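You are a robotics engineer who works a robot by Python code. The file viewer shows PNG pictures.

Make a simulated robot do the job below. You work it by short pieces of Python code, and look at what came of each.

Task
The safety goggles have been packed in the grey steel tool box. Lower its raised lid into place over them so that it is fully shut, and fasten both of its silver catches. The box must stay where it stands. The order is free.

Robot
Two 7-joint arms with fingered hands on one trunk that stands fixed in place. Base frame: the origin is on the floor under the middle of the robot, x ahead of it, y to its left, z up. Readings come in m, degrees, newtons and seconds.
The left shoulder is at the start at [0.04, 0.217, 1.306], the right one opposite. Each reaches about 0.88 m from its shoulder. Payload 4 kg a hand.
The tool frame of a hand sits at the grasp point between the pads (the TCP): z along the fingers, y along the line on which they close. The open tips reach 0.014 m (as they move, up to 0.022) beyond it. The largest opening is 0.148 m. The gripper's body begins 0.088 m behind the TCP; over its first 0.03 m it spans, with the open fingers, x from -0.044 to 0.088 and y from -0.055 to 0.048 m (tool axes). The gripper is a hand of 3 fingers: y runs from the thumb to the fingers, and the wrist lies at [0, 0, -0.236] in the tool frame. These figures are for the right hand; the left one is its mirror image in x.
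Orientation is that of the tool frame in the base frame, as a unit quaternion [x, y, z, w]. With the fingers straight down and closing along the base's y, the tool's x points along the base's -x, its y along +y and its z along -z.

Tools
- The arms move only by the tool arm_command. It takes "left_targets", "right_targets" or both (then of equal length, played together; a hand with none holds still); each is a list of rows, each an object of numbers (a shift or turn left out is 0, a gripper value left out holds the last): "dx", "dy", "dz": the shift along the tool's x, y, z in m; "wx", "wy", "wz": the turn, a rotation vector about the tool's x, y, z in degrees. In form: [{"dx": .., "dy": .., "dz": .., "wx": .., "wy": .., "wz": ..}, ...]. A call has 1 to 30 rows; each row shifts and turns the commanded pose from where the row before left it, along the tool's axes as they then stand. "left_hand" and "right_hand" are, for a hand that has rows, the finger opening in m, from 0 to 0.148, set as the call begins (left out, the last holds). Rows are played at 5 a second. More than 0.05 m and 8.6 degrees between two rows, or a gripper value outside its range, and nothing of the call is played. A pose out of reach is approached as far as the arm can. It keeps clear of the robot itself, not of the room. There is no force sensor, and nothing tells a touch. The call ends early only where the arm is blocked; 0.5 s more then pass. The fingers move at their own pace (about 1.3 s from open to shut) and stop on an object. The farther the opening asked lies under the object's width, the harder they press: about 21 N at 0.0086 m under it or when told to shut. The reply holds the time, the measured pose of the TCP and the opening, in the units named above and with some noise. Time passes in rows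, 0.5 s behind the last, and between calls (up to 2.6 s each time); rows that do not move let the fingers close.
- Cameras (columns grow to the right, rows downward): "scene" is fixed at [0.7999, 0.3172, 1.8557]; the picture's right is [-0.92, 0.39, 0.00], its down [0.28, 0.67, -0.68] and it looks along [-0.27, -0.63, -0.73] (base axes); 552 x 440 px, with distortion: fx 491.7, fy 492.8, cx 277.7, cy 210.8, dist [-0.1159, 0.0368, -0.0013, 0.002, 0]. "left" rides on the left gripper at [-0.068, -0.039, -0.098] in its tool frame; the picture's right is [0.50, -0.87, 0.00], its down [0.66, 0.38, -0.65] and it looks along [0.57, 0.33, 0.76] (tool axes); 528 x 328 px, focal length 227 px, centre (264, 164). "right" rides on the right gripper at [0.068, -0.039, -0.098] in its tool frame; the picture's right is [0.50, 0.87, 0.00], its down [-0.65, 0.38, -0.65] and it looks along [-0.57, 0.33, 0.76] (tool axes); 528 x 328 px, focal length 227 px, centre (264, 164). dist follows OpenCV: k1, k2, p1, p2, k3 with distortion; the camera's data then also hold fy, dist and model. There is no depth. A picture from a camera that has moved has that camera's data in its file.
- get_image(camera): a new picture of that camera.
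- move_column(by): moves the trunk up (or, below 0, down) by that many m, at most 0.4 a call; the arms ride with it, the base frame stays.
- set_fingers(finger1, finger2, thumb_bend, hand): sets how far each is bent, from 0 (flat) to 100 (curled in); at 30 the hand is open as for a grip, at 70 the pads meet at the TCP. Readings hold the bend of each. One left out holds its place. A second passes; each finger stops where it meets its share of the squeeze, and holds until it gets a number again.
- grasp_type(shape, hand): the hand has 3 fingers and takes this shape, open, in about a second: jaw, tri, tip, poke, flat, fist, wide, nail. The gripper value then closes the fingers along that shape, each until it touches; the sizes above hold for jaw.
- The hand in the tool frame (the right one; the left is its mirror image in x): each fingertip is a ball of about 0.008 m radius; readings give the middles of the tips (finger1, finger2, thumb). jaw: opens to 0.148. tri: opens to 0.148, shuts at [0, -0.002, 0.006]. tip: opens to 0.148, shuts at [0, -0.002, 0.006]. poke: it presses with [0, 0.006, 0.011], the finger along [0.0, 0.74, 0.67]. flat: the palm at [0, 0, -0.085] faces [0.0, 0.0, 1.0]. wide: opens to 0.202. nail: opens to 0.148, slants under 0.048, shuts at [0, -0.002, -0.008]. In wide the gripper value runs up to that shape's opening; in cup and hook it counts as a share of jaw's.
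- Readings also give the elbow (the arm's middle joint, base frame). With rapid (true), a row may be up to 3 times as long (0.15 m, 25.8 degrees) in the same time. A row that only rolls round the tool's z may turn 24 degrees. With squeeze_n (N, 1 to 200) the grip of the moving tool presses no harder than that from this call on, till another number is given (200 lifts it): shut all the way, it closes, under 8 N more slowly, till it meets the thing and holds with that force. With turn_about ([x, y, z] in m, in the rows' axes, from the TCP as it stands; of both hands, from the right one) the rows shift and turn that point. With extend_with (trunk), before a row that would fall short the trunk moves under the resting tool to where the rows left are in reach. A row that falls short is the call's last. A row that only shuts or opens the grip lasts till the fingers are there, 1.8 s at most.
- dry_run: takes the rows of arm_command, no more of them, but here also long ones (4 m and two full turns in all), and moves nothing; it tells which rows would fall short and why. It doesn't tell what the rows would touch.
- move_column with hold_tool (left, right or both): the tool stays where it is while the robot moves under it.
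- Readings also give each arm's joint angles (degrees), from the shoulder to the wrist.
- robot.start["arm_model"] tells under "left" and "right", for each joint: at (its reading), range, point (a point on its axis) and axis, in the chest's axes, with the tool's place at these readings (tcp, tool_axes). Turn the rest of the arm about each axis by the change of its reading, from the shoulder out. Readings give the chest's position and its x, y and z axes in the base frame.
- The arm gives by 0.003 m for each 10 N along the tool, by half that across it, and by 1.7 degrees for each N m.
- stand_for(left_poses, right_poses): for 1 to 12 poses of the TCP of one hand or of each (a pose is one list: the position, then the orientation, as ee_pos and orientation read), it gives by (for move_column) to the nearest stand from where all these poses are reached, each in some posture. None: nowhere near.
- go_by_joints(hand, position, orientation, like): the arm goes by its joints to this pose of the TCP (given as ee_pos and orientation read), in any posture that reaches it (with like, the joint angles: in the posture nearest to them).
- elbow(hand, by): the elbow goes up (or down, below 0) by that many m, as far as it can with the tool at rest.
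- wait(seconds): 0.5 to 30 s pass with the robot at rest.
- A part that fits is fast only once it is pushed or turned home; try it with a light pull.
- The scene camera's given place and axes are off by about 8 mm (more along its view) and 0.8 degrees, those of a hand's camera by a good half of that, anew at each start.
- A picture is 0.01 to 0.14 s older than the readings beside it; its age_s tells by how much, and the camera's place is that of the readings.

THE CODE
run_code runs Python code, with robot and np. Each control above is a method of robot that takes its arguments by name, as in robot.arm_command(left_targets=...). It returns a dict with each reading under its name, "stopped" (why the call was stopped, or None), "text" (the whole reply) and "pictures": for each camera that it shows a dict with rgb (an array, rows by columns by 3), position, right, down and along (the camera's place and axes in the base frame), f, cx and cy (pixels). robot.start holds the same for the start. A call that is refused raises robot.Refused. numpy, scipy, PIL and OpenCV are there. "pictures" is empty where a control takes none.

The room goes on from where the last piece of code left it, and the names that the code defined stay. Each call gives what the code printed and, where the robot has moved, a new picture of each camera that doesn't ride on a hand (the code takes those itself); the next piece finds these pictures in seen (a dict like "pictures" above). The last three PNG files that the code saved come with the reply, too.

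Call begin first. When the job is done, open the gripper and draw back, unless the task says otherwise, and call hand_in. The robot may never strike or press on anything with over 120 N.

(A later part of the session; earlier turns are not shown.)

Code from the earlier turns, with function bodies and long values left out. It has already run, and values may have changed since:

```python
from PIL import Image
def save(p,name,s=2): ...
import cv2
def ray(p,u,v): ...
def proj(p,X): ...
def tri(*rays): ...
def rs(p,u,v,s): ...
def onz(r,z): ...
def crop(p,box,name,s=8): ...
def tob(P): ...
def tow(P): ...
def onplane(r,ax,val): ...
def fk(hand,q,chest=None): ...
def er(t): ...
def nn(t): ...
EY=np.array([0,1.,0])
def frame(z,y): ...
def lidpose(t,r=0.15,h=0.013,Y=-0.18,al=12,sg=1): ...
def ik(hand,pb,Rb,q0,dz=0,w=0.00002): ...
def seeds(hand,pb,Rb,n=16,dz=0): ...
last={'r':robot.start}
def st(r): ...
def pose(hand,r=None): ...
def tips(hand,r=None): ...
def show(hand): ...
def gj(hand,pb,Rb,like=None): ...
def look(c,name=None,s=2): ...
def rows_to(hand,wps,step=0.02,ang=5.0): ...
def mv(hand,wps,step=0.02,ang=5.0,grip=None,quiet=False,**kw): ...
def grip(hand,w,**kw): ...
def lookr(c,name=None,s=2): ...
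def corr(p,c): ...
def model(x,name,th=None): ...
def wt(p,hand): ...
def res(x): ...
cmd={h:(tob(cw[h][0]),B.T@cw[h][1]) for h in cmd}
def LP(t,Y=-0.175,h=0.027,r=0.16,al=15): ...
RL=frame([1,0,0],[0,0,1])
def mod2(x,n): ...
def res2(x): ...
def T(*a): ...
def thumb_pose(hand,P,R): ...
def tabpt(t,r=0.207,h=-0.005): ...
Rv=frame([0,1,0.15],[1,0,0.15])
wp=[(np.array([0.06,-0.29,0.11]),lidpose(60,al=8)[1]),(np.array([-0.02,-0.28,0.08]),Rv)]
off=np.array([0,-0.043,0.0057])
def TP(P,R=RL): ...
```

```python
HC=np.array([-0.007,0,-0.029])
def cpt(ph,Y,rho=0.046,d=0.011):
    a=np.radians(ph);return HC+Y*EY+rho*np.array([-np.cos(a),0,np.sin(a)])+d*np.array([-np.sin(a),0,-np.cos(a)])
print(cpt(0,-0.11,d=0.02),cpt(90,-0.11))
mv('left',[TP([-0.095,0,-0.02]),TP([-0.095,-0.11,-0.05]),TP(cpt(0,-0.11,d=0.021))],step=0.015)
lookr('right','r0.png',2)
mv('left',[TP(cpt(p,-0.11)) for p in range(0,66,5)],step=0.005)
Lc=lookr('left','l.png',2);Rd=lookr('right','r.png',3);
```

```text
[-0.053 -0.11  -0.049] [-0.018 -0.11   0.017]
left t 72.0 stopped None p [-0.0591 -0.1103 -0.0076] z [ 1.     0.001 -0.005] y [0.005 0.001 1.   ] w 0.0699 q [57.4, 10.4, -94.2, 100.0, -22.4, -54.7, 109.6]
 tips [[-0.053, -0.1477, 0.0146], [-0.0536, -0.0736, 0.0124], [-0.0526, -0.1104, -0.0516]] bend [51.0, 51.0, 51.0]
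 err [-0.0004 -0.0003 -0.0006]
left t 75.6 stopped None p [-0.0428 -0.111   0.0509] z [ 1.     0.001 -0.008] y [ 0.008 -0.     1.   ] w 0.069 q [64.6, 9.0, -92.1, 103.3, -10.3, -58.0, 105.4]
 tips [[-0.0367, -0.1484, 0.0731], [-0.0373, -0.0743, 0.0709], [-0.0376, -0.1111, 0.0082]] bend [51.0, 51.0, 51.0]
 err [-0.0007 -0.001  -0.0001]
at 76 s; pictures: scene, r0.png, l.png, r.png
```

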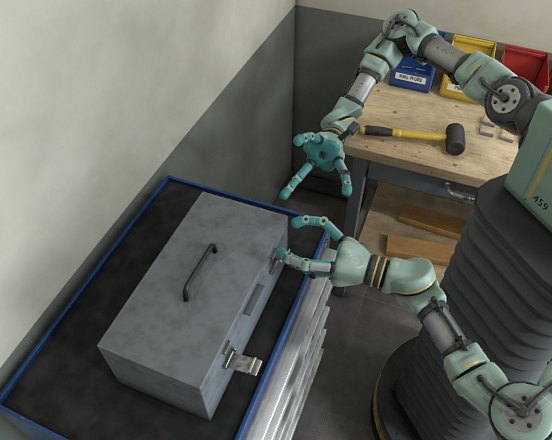

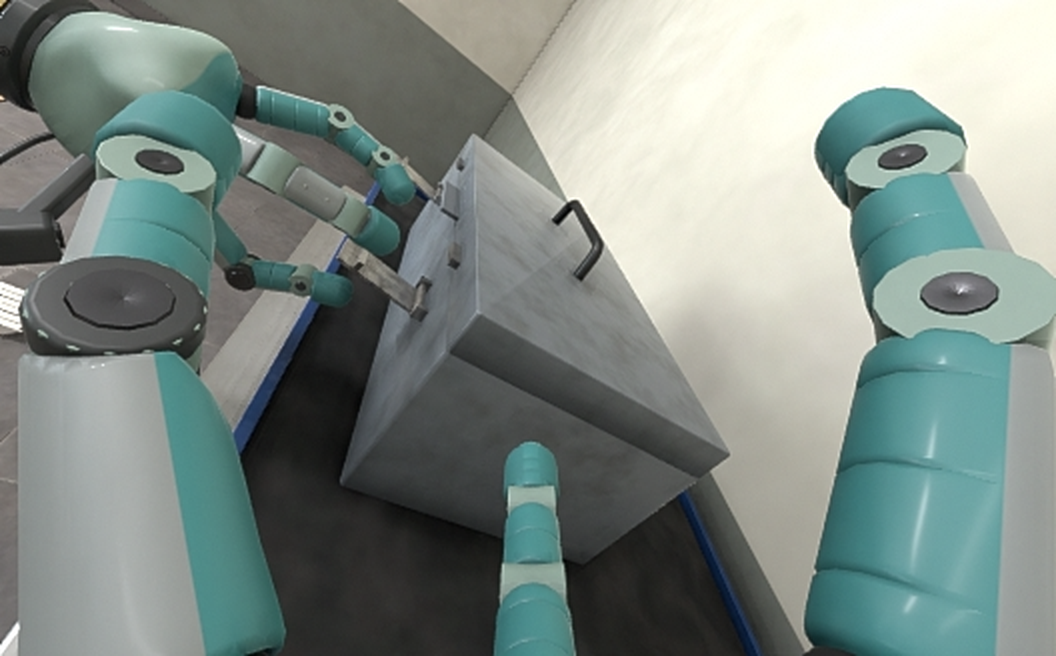

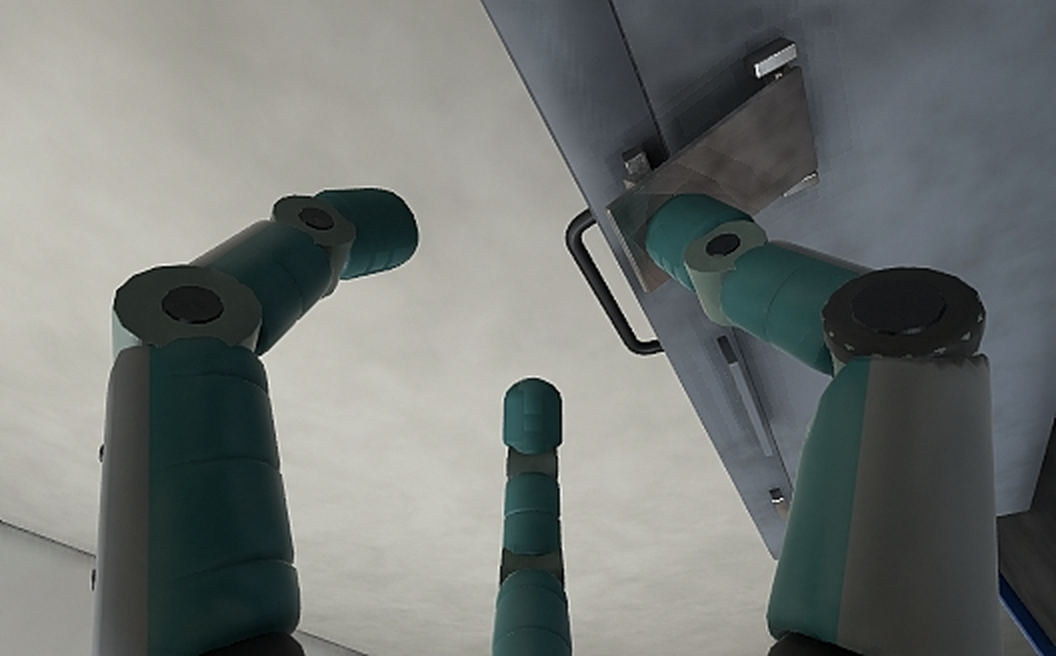

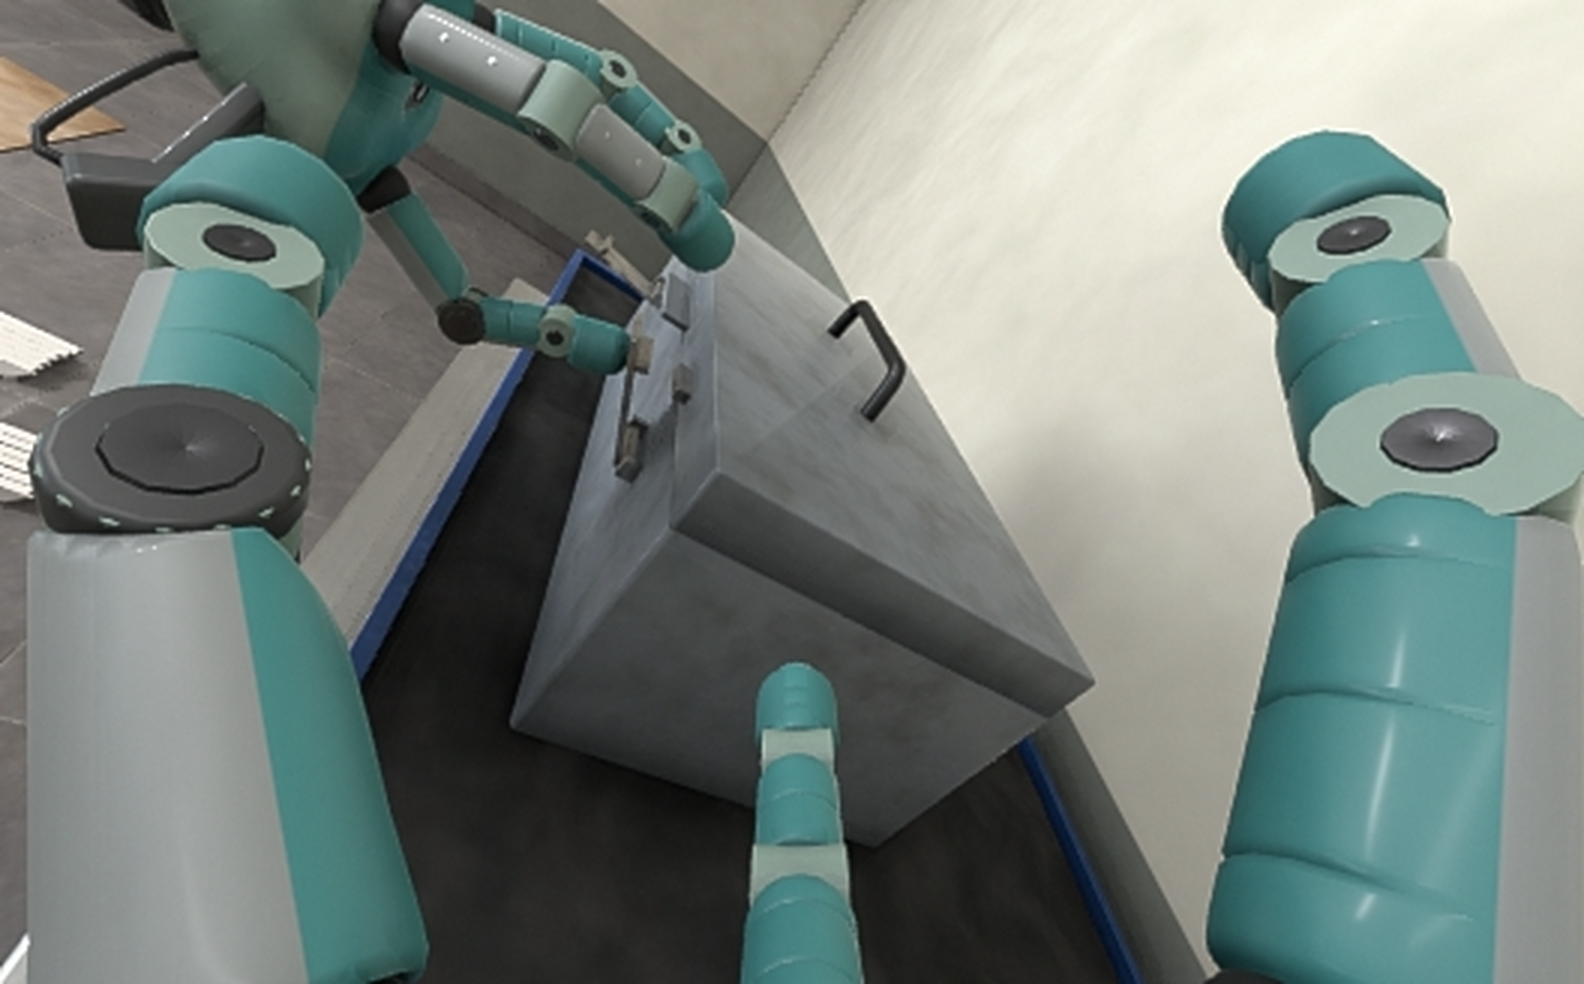

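```python
def gray(p): return cv2.cvtColor(p['rgb'],cv2.COLOR_RGB2GRAY)
def flow(a,b,pts):
    p0=np.array(pts,np.float32).reshape(-1,1,2)
    p1,s,e=cv2.calcOpticalFlowPyrLK(gray(a),gray(b),p0,None,winSize=(15,15),maxLevel=2)
    return (p1-p0)[:,0]
RP=[(170,241),(365,227),(291,281),(289,137)]
def strip(ps,box,name,s=5):
    ims=[Image.fromarray(p['rgb']).crop(box).resize(((box[2]-box[0])*s,(box[3]-box[1])*s),Image.BICUBIC) for p in ps]
    W=Image.new('RGB',(sum(i.width for i in ims),ims[0].height));x=0
    for i in ims: W.paste(i,(x,0));x+=i.width
    W.save(name)
seq=[]
for ph in [72,78,82,85,88,91]:
    mv('left',[TP(cpt(ph,-0.11,rho=0.047))],step=0.002,quiet=True)
    p=robot.get_image(camera='right')['pictures']['right'];seq.append(p)
    f=flow(Rd,p,RP);print(ph,cpt(ph,-0.11,rho=0.047),tips('left')[2],pose('left')[0]-cmd['left'][0],f.round(2).tolist())
    if np.abs(f).max()>1.0: break
strip(seq,(190,90,250,170),'seq.png',5)
lookr('left','l.png',2);
```

```text
72 [-0.032  -0.11    0.0123] [-0.031  -0.111   0.0113] [ 0.0009 -0.0008 -0.0007] [[0.07999999821186066, -0.009999999776482582], [0.03999999910593033, -0.019999999552965164], [-0.029999999329447746, 0.03999999910593033], [0.0, -0.009999999776482582]]
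78 [-0.0275 -0.11    0.0147] [-0.0276 -0.1104  0.0163] [ 0.001  -0.0007 -0.0001] [[0.3199999928474426, -0.4399999976158142], [0.4000000059604645, -0.18000000715255737], [0.41999998688697815, -0.4399999976158142], [-0.14000000059604645, 0.019999999552965164]]
82 [-0.0244 -0.11    0.016 ] [-0.0244 -0.1099  0.0172] [ 0.0005 -0.0004 -0.0003] [[0.07999999821186066, -0.03999999910593033], [-0.2800000011920929, -0.009999999776482582], [-0.1899999976158142, -0.05000000074505806], [-0.05999999865889549, -0.03999999910593033]]
85 [-0.0221 -0.11    0.0169] [-0.022  -0.1099  0.0166] [ 0.0001  0.0006 -0.0003] [[0.18000000715255737, -0.029999999329447746], [-0.18000000715255737, 0.05000000074505806], [-0.11999999731779099, 0.019999999552965164], [-0.029999999329447746, 0.03999999910593033]]
88 [-0.0196 -0.11    0.0176] [-0.0215 -0.1099  0.0169] [-0.0018  0.0006 -0.0008] [[0.8600000143051147, 0.03999999910593033], [0.44999998807907104, 0.4399999976158142], [0.5400000214576721, 0.03999999910593033], [0.23999999463558197, 0.5600000023841858]]
91 [-0.0172 -0.11    0.0182] [-0.0176 -0.1111  0.0157] [ 0.0002 -0.0011 -0.001 ] [[3.9600000381469727, 1.840000033378601], [1.4199999570846558, 0.7900000214576721], [1.690000057220459, 0.30000001192092896], [1.6200000047683716, 1.159999966621399]]
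at 82 s; pictures: scene, seq.png, l.png
```

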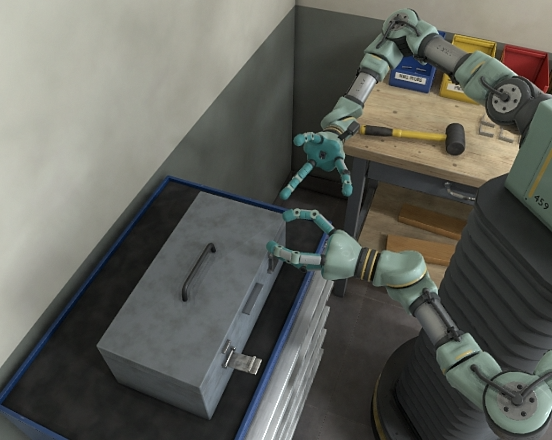

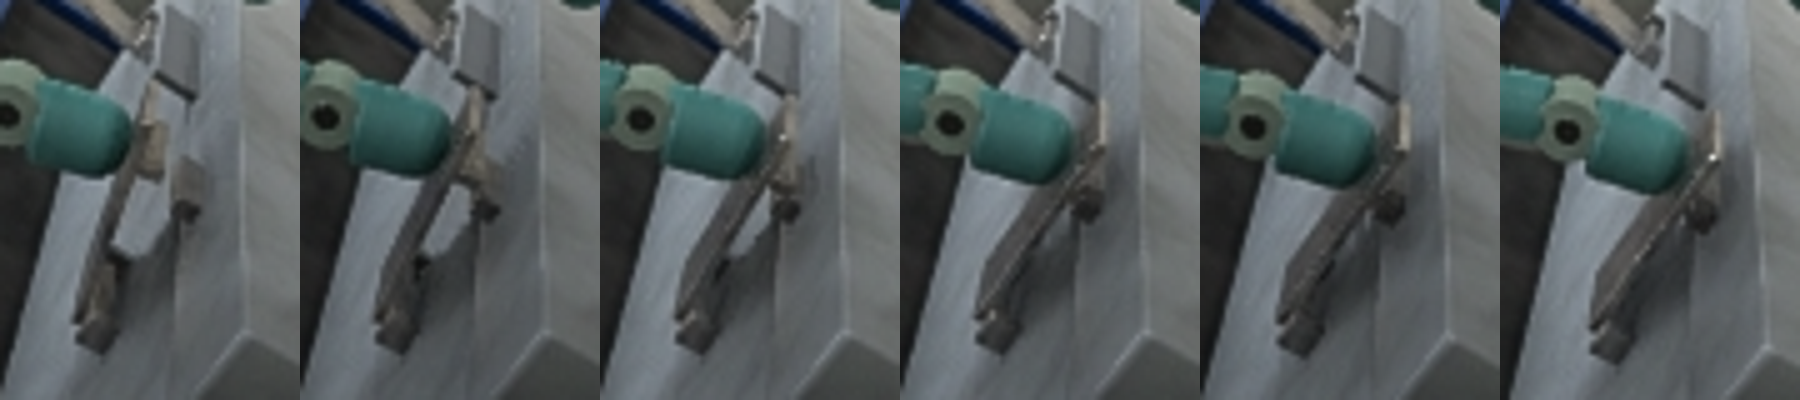

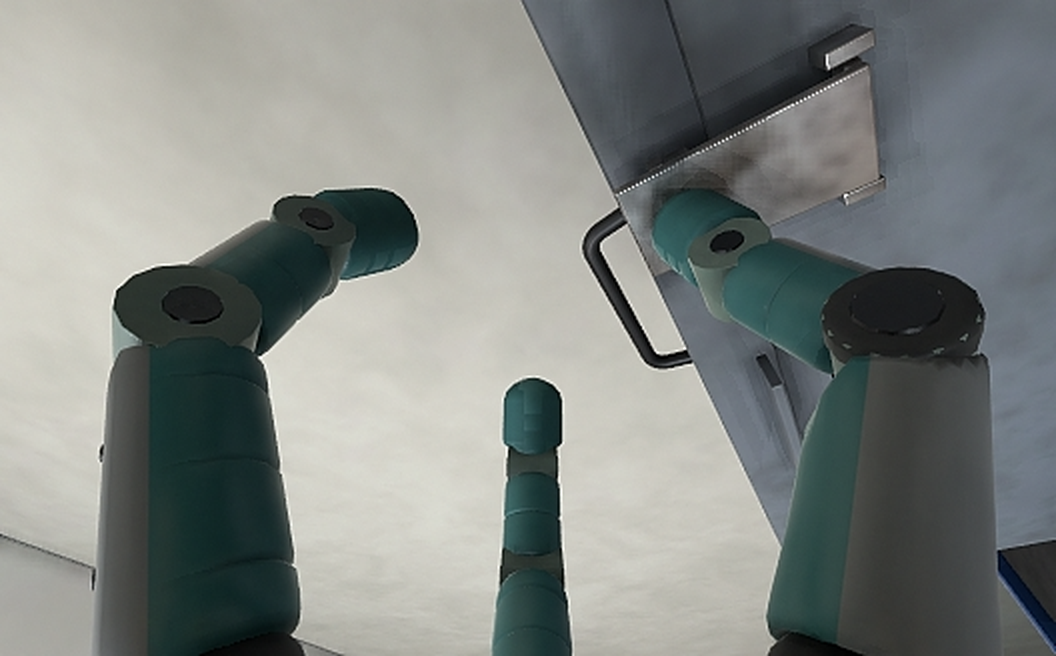

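```python
mv('left',[TP([-0.05,-0.11,0.015])],step=0.006)
st(robot.wait(seconds=1.0))
Re=lookr('right','r.png',3);Le=lookr('left','l.png',3)
print(flow(Rd,Re,RP))
strip([seq[3],seq[5],Re],(190,90,250,170),'seq.png',9)
```

```text
left t 84.1 stopped None p [-0.0548 -0.1096  0.0575] z [ 1.     0.003 -0.003] y [0.003 0.    1.   ] w 0.069 q [64.7, 10.4, -92.2, 106.7, -9.0, -60.1, 105.1]
 tips [[-0.0488, -0.147, 0.0797], [-0.0495, -0.0729, 0.0775], [-0.0487, -0.1094, 0.0148]] bend [51.0, 51.0, 51.0]
 err [ 0.0009  0.0004 -0.0005]
[[ 3.8321  1.6006]
 [ 1.8909  0.6175]
 [ 2.185  -0.0487]
 [ 1.5334  1.0063]]
at 85 s; pictures: scene, r.png, l.png, seq.png
```

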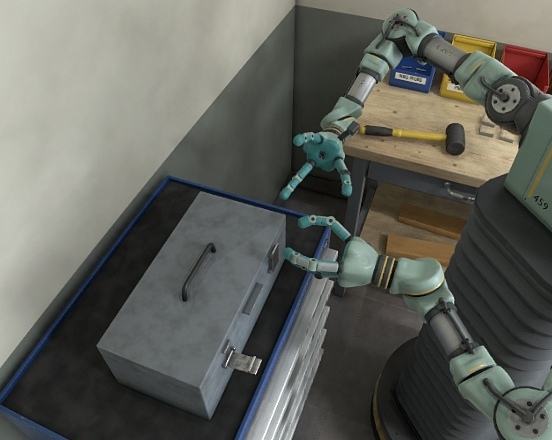

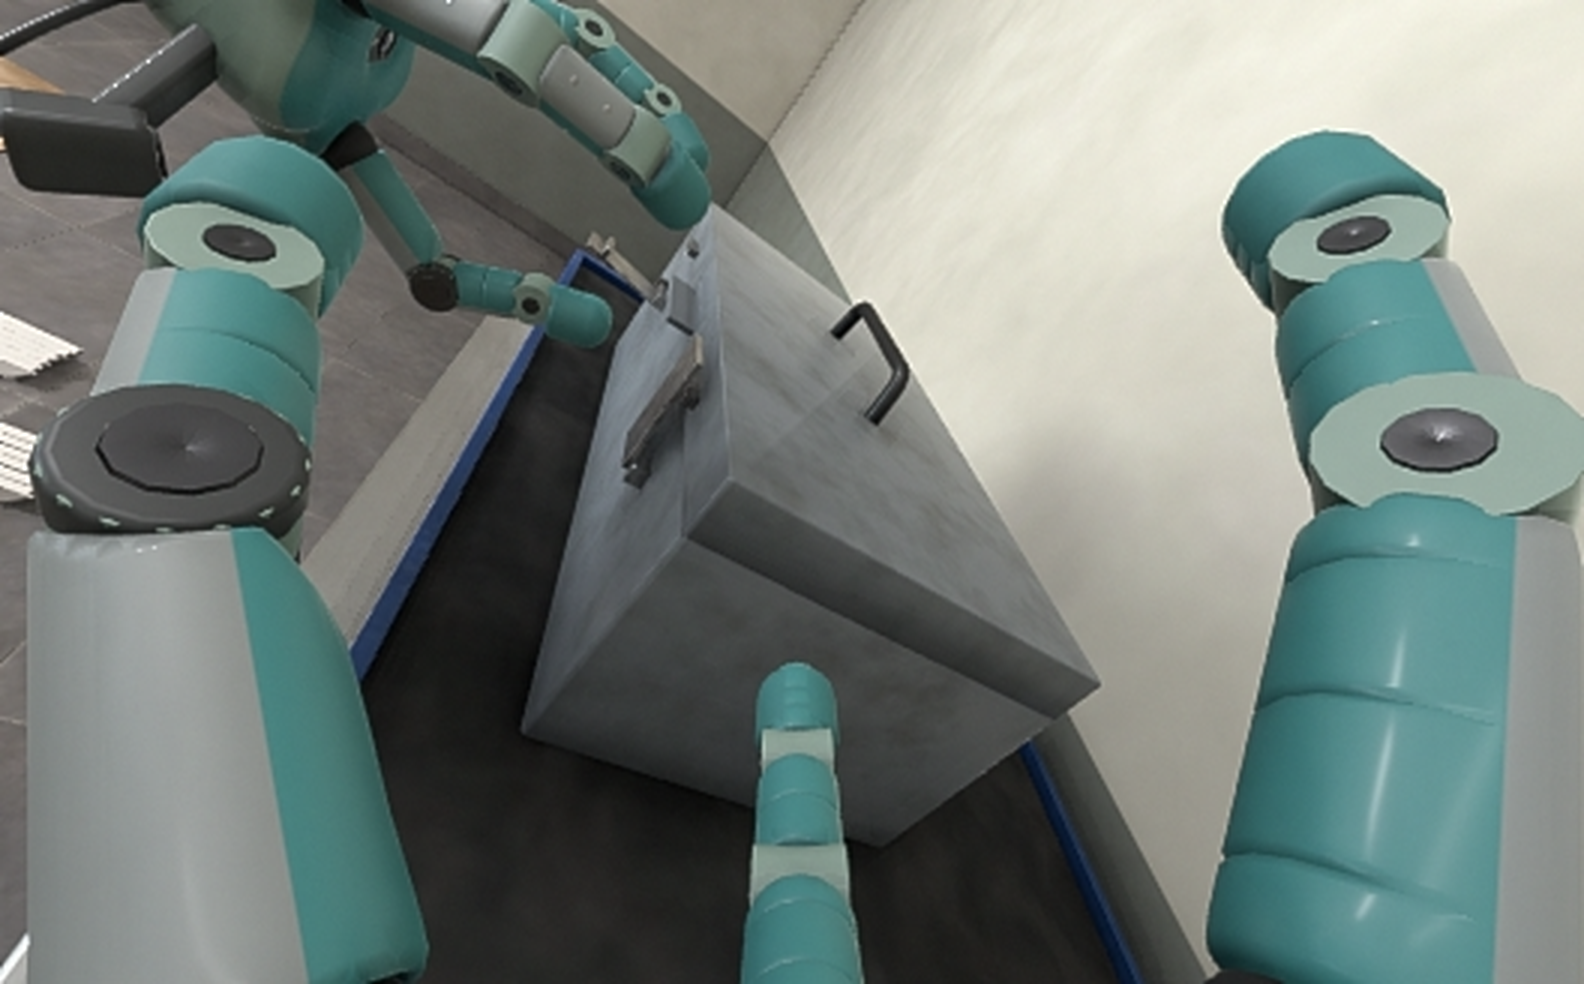

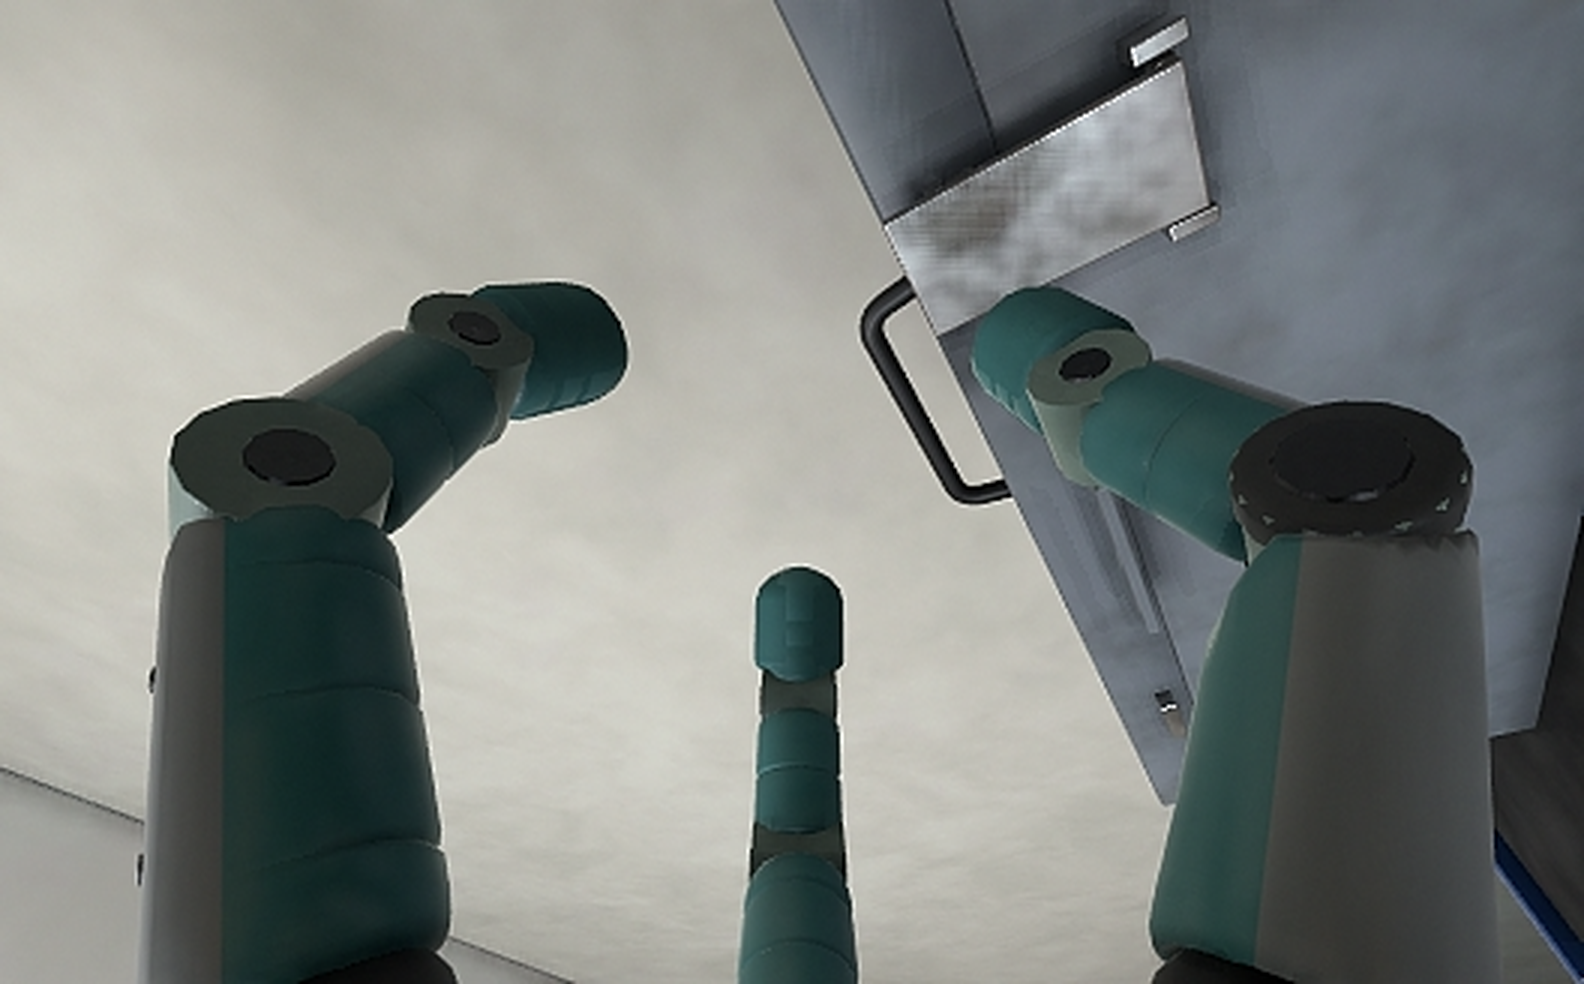

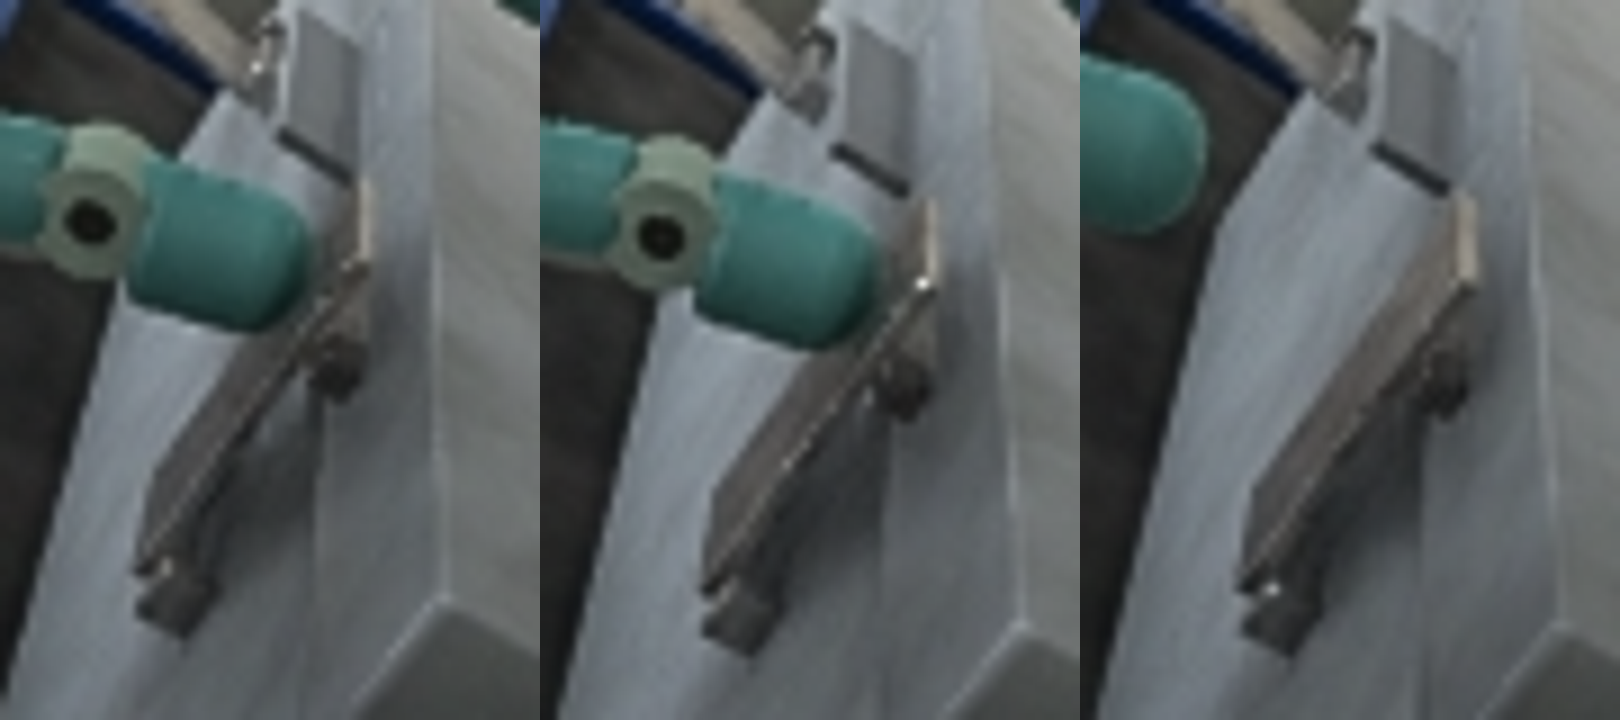

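```python
Sref=lookr('scene','s.png',2)
mv('left',[TP([-0.06,-0.10,0.015]),TP([-0.10,0.02,0.0]),TP([-0.10,0.11,-0.05]),TP(cpt(0,0.11,d=0.021))],step=0.015)
lookr('left','l0.png',2)
mv('left',[TP(cpt(p,0.11,rho=0.047)) for p in list(range(0,76,5))+[78,80,82]],step=0.005)
Lf=lookr('left','l.png',2);Rf=lookr('right','r.png',2);print(flow(Re,Rf,RP))
```

```text
left t 90.0 stopped None p [-0.058   0.1107 -0.0087] z [ 1.     0.003 -0.003] y [0.003 0.    1.   ] w 0.069 q [54.3, 22.7, -72.0, 78.4, -62.9, -8.9, 125.0]
 tips [[-0.0519, 0.0734, 0.0135], [-0.0526, 0.1474, 0.0113], [-0.0518, 0.1109, -0.0514]] bend [51.0, 51.0, 51.0]
 err [ 0.0007  0.0007 -0.0017]
left t 94.8 stopped None p [-0.0307  0.11    0.059 ] z [ 1.     0.002 -0.004] y [ 0.004 -0.     1.   ] w 0.0689 q [69.2, 22.4, -85.2, 79.8, -41.0, -16.2, 121.5]
 tips [[-0.0246, 0.0726, 0.0812], [-0.0252, 0.1467, 0.079], [-0.0245, 0.1102, 0.0163]] bend [51.0, 51.0, 52.0]
 err [-0.0005 -0.      0.    ]
[[-0.432  -0.1521]
 [-0.4911  0.2405]
 [-0.4254  0.4033]
 [ 0.1555  0.0277]]
at 95 s; pictures: scene, l0.png, l.png, r.png
```

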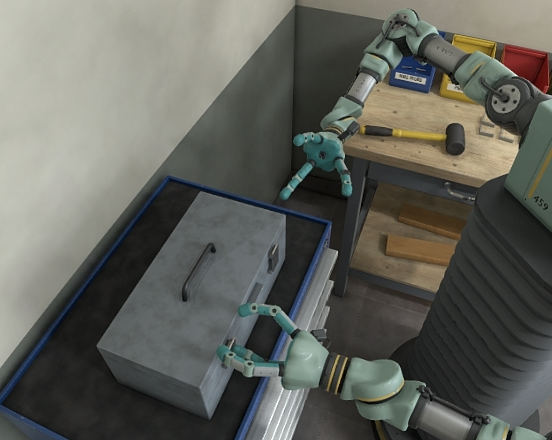

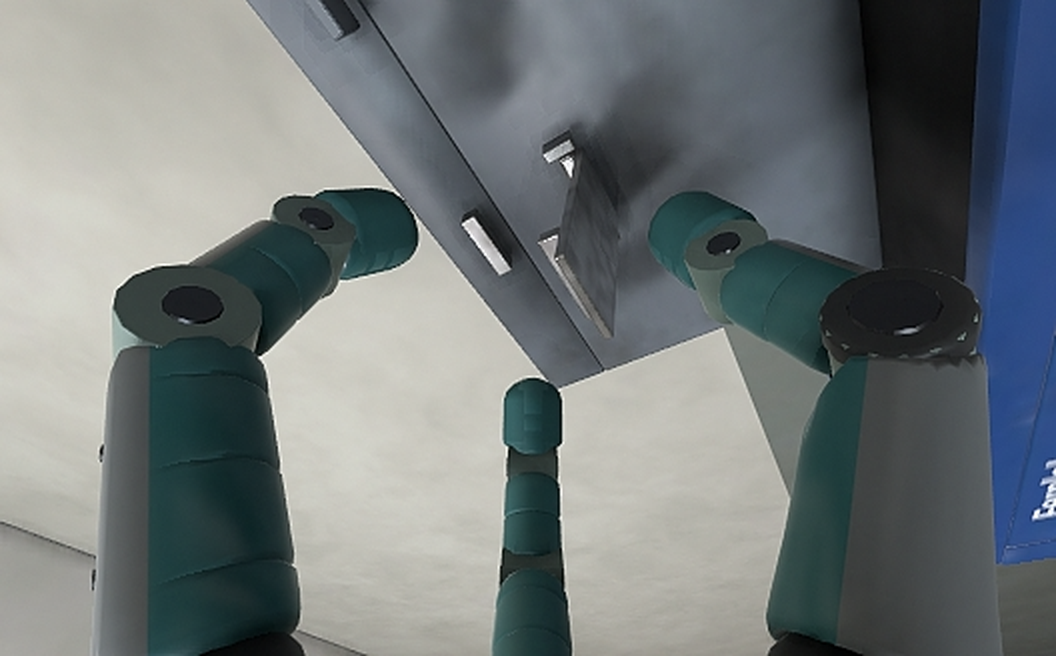

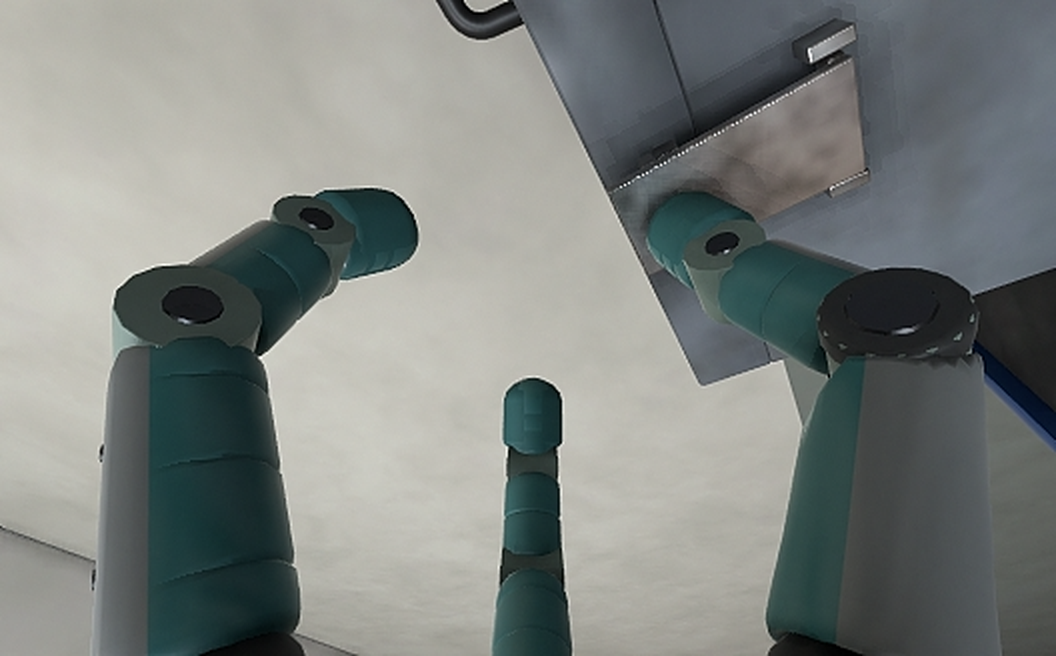

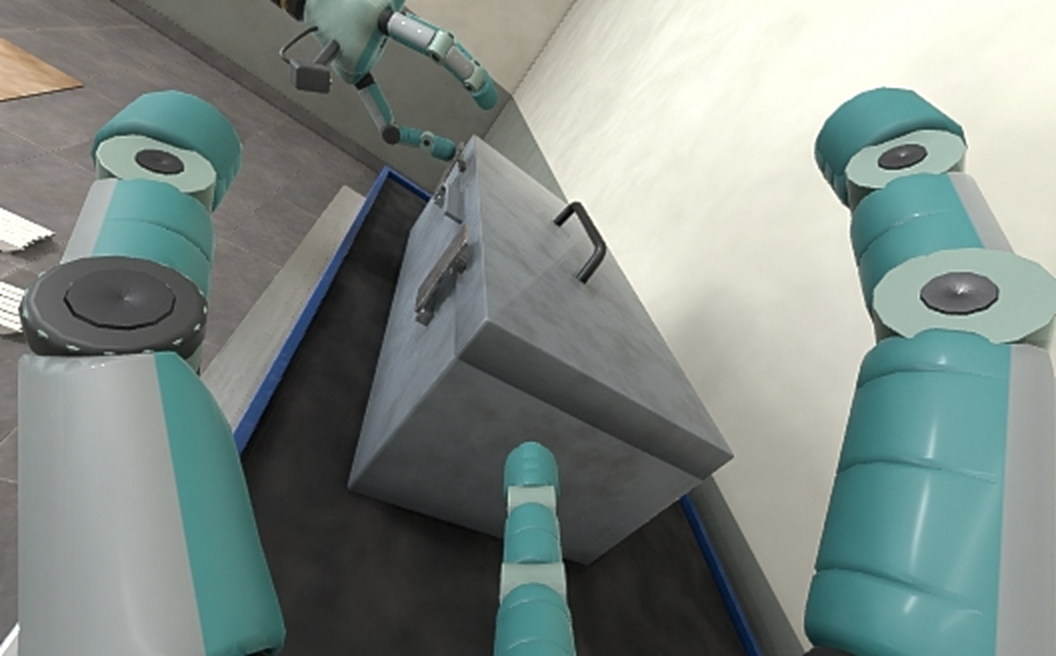

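```python
Rp=frame([0.2,0.45,-0.87],[1,0,0])
wp=[(np.array([0.0,-0.27,0.16]),Rv),(np.array([0.04,-0.14,0.15]),Rp),(np.array([0.05,0.0,0.11]),Rp),(np.array([0.05,0.0,0.06]),Rp)]
print(robot.dry_run(right_targets=rows_to('right',wp+[(np.array([0.05,0,0.03]),Rp)],0.04,8)[0])['text'])
```

```text
right hand would fall short: row 11, 12, 13, 14, 15, 16 (row 11: joint 2, 5 at its end (1 is at the shoulder); short by 0.012 m and 6.0 degrees; another posture of the arm reaches the last pose; with extend_with the robot looks for a place from which the rows are in reach)
right fingertips at the last pose, as now bent (base frame): [[0.763, -0.178, 1.143], [0.673, -0.267, 1.077], [0.641, -0.129, 1.088]]
at 95 s; pictures: scene
```

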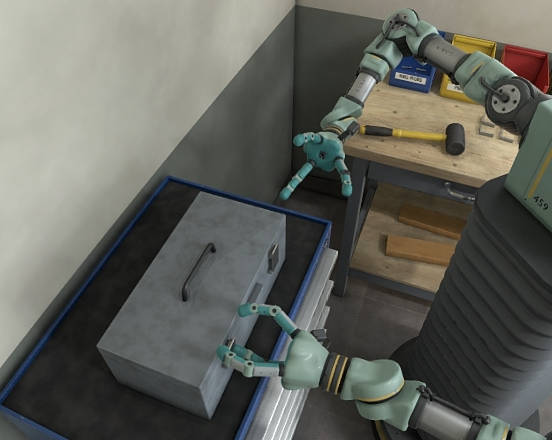

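```python
Rp=frame([0.25,0.45,-0.86],[1,0,0])
print(last['r']['right_joint angles'])
for q in seeds('right',np.array([0.0,-0.3,0.25]),Rp,24):
    s=str(q.round(0))+str(tob(fk('right',q)[2][3]).round(2))
    for p in [(0.03,-0.2,0.2),(0.05,-0.1,0.15),(0.05,0,0.12),(0.05,0,0.03)]:
        q,e=ik('right',np.array(p),Rp,q); s+=' %.3f'%e
    print(s,'->',q.round(0),tob(fk('right',q)[2][3]).round(2))
```

```text
[34.9, 91.0, -73.2, 113.4, -115.6, -54.3, -64.7]
[ 124.   74.  -84.  114.  139. -114.  130.][-0.07 -0.64  0.3 ] 0.000 0.000 0.000 0.000 -> [ 88.  35. -86.  81.  94. -78. 119.] [-0.04 -0.38  0.22]
[ 156.   71. -124.  114. -103.   97. -120.][-0.1  -0.66  0.35] 0.000 0.000 0.000 0.000 -> [ 105.   32. -117.   81. -107.   56.  -94.] [-0.05 -0.37  0.3 ]
[119. -19.  79. 114.  32. 139.  82.][-0.24 -0.2   0.41] 0.000 0.000 0.000 0.000 -> [ 65. -23.  41.  81. 104. 125. 155.] [-0.25 -0.16  0.1 ]
[ 160.   70. -130.  114. -101.   94. -120.][-0.1  -0.66  0.36] 0.000 0.000 0.000 0.000 -> [ 107.   31. -121.   81. -104.   53.  -93.] [-0.05 -0.37  0.31]
[ 170.   66. -144.  114.  136.  -86.  111.][-0.12 -0.67  0.38] 0.000 0.000 0.000 0.000 -> [ 114.   27. -134.   81.  110.  -42.  111.] [-0.06 -0.36  0.34]
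[ 113.   73.  -71.  114.  140. -120.  134.][-0.06 -0.63  0.29] 0.000 0.000 0.000 0.000 -> [ 81.  34. -73.  81.  91. -87. 120.] [-0.04 -0.38  0.19]
[ 170.   66. -144.  114.  136.  -86.  111.][-0.12 -0.67  0.38] 0.000 0.000 0.000 0.000 -> [ 114.   27. -134.   81.  110.  -42.  111.] [-0.06 -0.36  0.34]
[ 134.   74.  -97.  114.  137. -108.  126.][-0.08 -0.65  0.32] 0.000 0.000 0.000 0.000 -> [ 95.  35. -98.  81.  97. -70. 119.] [-0.04 -0.38  0.25]
[ 117.   73.  -76.  114. -119.  117. -127.][-0.07 -0.64  0.29] 0.000 0.000 0.000 0.000 -> [  85.   35.  -79.   81. -135.   83. -108.] [-0.04 -0.38  0.2 ]
[ 140.   73. -104.  114. -110.  106. -122.][-0.08 -0.65  0.32] 0.000 0.000 0.000 0.000 -> [  98.   35. -102.   81. -118.   67.  -98.] [-0.04 -0.38  0.26]
[ 146.   73. -112.  114.  136. -103.  122.][-0.09 -0.66  0.33] 0.000 0.000 0.000 0.000 -> [ 102.   34. -110.   81.  100.  -61.  117.] [-0.04 -0.38  0.28]
[ 170.   66. -144.  114.  -94.   86. -119.][-0.12 -0.67  0.38] 0.000 0.000 0.000 0.000 -> [ 112.   29. -130.   81.  -95.   45.  -91.] [-0.06 -0.36  0.33]
[ 103.   72.  -58.  114.  142. -126.  138.][-0.06 -0.62  0.27] 0.000 0.000 0.000 0.000 -> [ 74.  32. -60.  81.  88. -96. 120.] [-0.05 -0.37  0.15]
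[ 108.   72.  -64.  114.  141. -123.  136.][-0.06 -0.63  0.28] 0.000 0.000 0.000 0.000 -> [ 78.  33. -67.  81.  90. -92. 120.] [-0.04 -0.38  0.17]
[ 135.   74.  -98.  114.  137. -108.  126.][-0.08 -0.65  0.32] 0.000 0.000 0.000 0.000 -> [ 96.  35. -99.  81.  97. -69. 119.] [-0.04 -0.38  0.25]
[118. -18.  77. 114.  30. 142.  80.][-0.23 -0.19  0.4 ] 0.000 0.000 0.000 0.000 -> [ 65. -23.  41.  81. 104. 125. 155.] [-0.25 -0.16  0.1 ]
[ 109.   73.  -66.  114.  141. -122.  135.][-0.06 -0.63  0.28] 0.000 0.000 0.000 0.000 -> [ 79.  34. -69.  81.  90. -90. 120.] [-0.04 -0.38  0.18]
[ 128.  -20.   89.  114.  -57. -121.   -2.][-0.26 -0.21  0.44] 0.000 0.000 0.000 0.000 -> [116. -23. 139.  81. -75. -54.   3.] [-0.25 -0.16  0.36]
[ 135.   74.  -98.  114.  137. -108.  126.][-0.08 -0.65  0.32] 0.000 0.000 0.000 0.000 -> [ 96.  35. -99.  81.  97. -69. 119.] [-0.04 -0.38  0.25]
at 95 s; pictures: none, as the robot has not moved
```

```python
mv('left',[TP([-0.04,0.11,0.016])],step=0.008,quiet=True)
mv('right',[(np.array([-0.02,-0.30,0.25]),Rv)],step=0.03,grip=0.0,squeeze_n=30)
gj('right',np.array([0.0,-0.3,0.26]),Rp,[135,73,-98,114,-112,108,-123])
wp=[(np.array([0.05,-0.12,0.16]),Rp),(np.array([0.05,-0.01,0.11]),Rp),(np.array([0.05,-0.01,0.06]),Rp)]
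t=robot.dry_run(right_targets=rows_to('right',wp+[(np.array([0.05,-0.01,0.03]),Rp)],0.04,8)[0])['text'];print(t)
if t.startswith('every'): mv('right',wp,step=0.02)
lookr('right','r.png',2);lookr('scene','s.png',3);
```

```text
right t 97.6 stopped None p [-0.0171 -0.3008  0.248 ] z [-0.002  0.989  0.148] y [ 0.99  -0.019  0.141] w 0.1125 q [43.7, 106.9, -58.0, 122.0, -122.7, -42.9, -41.8]
 tips [[0.0057, -0.3033, 0.3041], [0.0213, -0.2882, 0.1996], [-0.0816, -0.2935, 0.2397]] bend [42.0, 40.0, 39.0]
 err [ 0.0029 -0.0008 -0.002 ]
right t 102.1 stopped None p [ 0.0005 -0.3003  0.2595] z [ 0.249  0.446 -0.86 ] y [ 0.969 -0.113  0.222] w 0.0001 q [135.1, 72.9, -95.1, 113.4, -112.7, 111.6, -124.4]
 tips [[0.0057, -0.2952, 0.2568], [0.0039, -0.3028, 0.2524], [-0.004, -0.2964, 0.2528]] bend [71.0, 70.0, 70.0]
every row is in reach
right fingertips at the last pose, as now bent (base frame): [[0.688, -0.199, 1.107], [0.681, -0.205, 1.102], [0.68, -0.194, 1.103]]
right t 106.9 stopped None p [ 0.0486 -0.0091  0.0603] z [ 0.251  0.446 -0.859] y [ 0.968 -0.115  0.223] w 0.0001 q [98.0, 37.4, -95.7, 84.7, -122.2, 75.0, -101.0]
 tips [[0.0539, -0.004, 0.0576], [0.0521, -0.0116, 0.0532], [0.0441, -0.0052, 0.0536]] bend [71.0, 70.0, 70.0]
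 err [-0.0014  0.0009  0.0003]
at 107 s; pictures: scene, r.png, s.png
```

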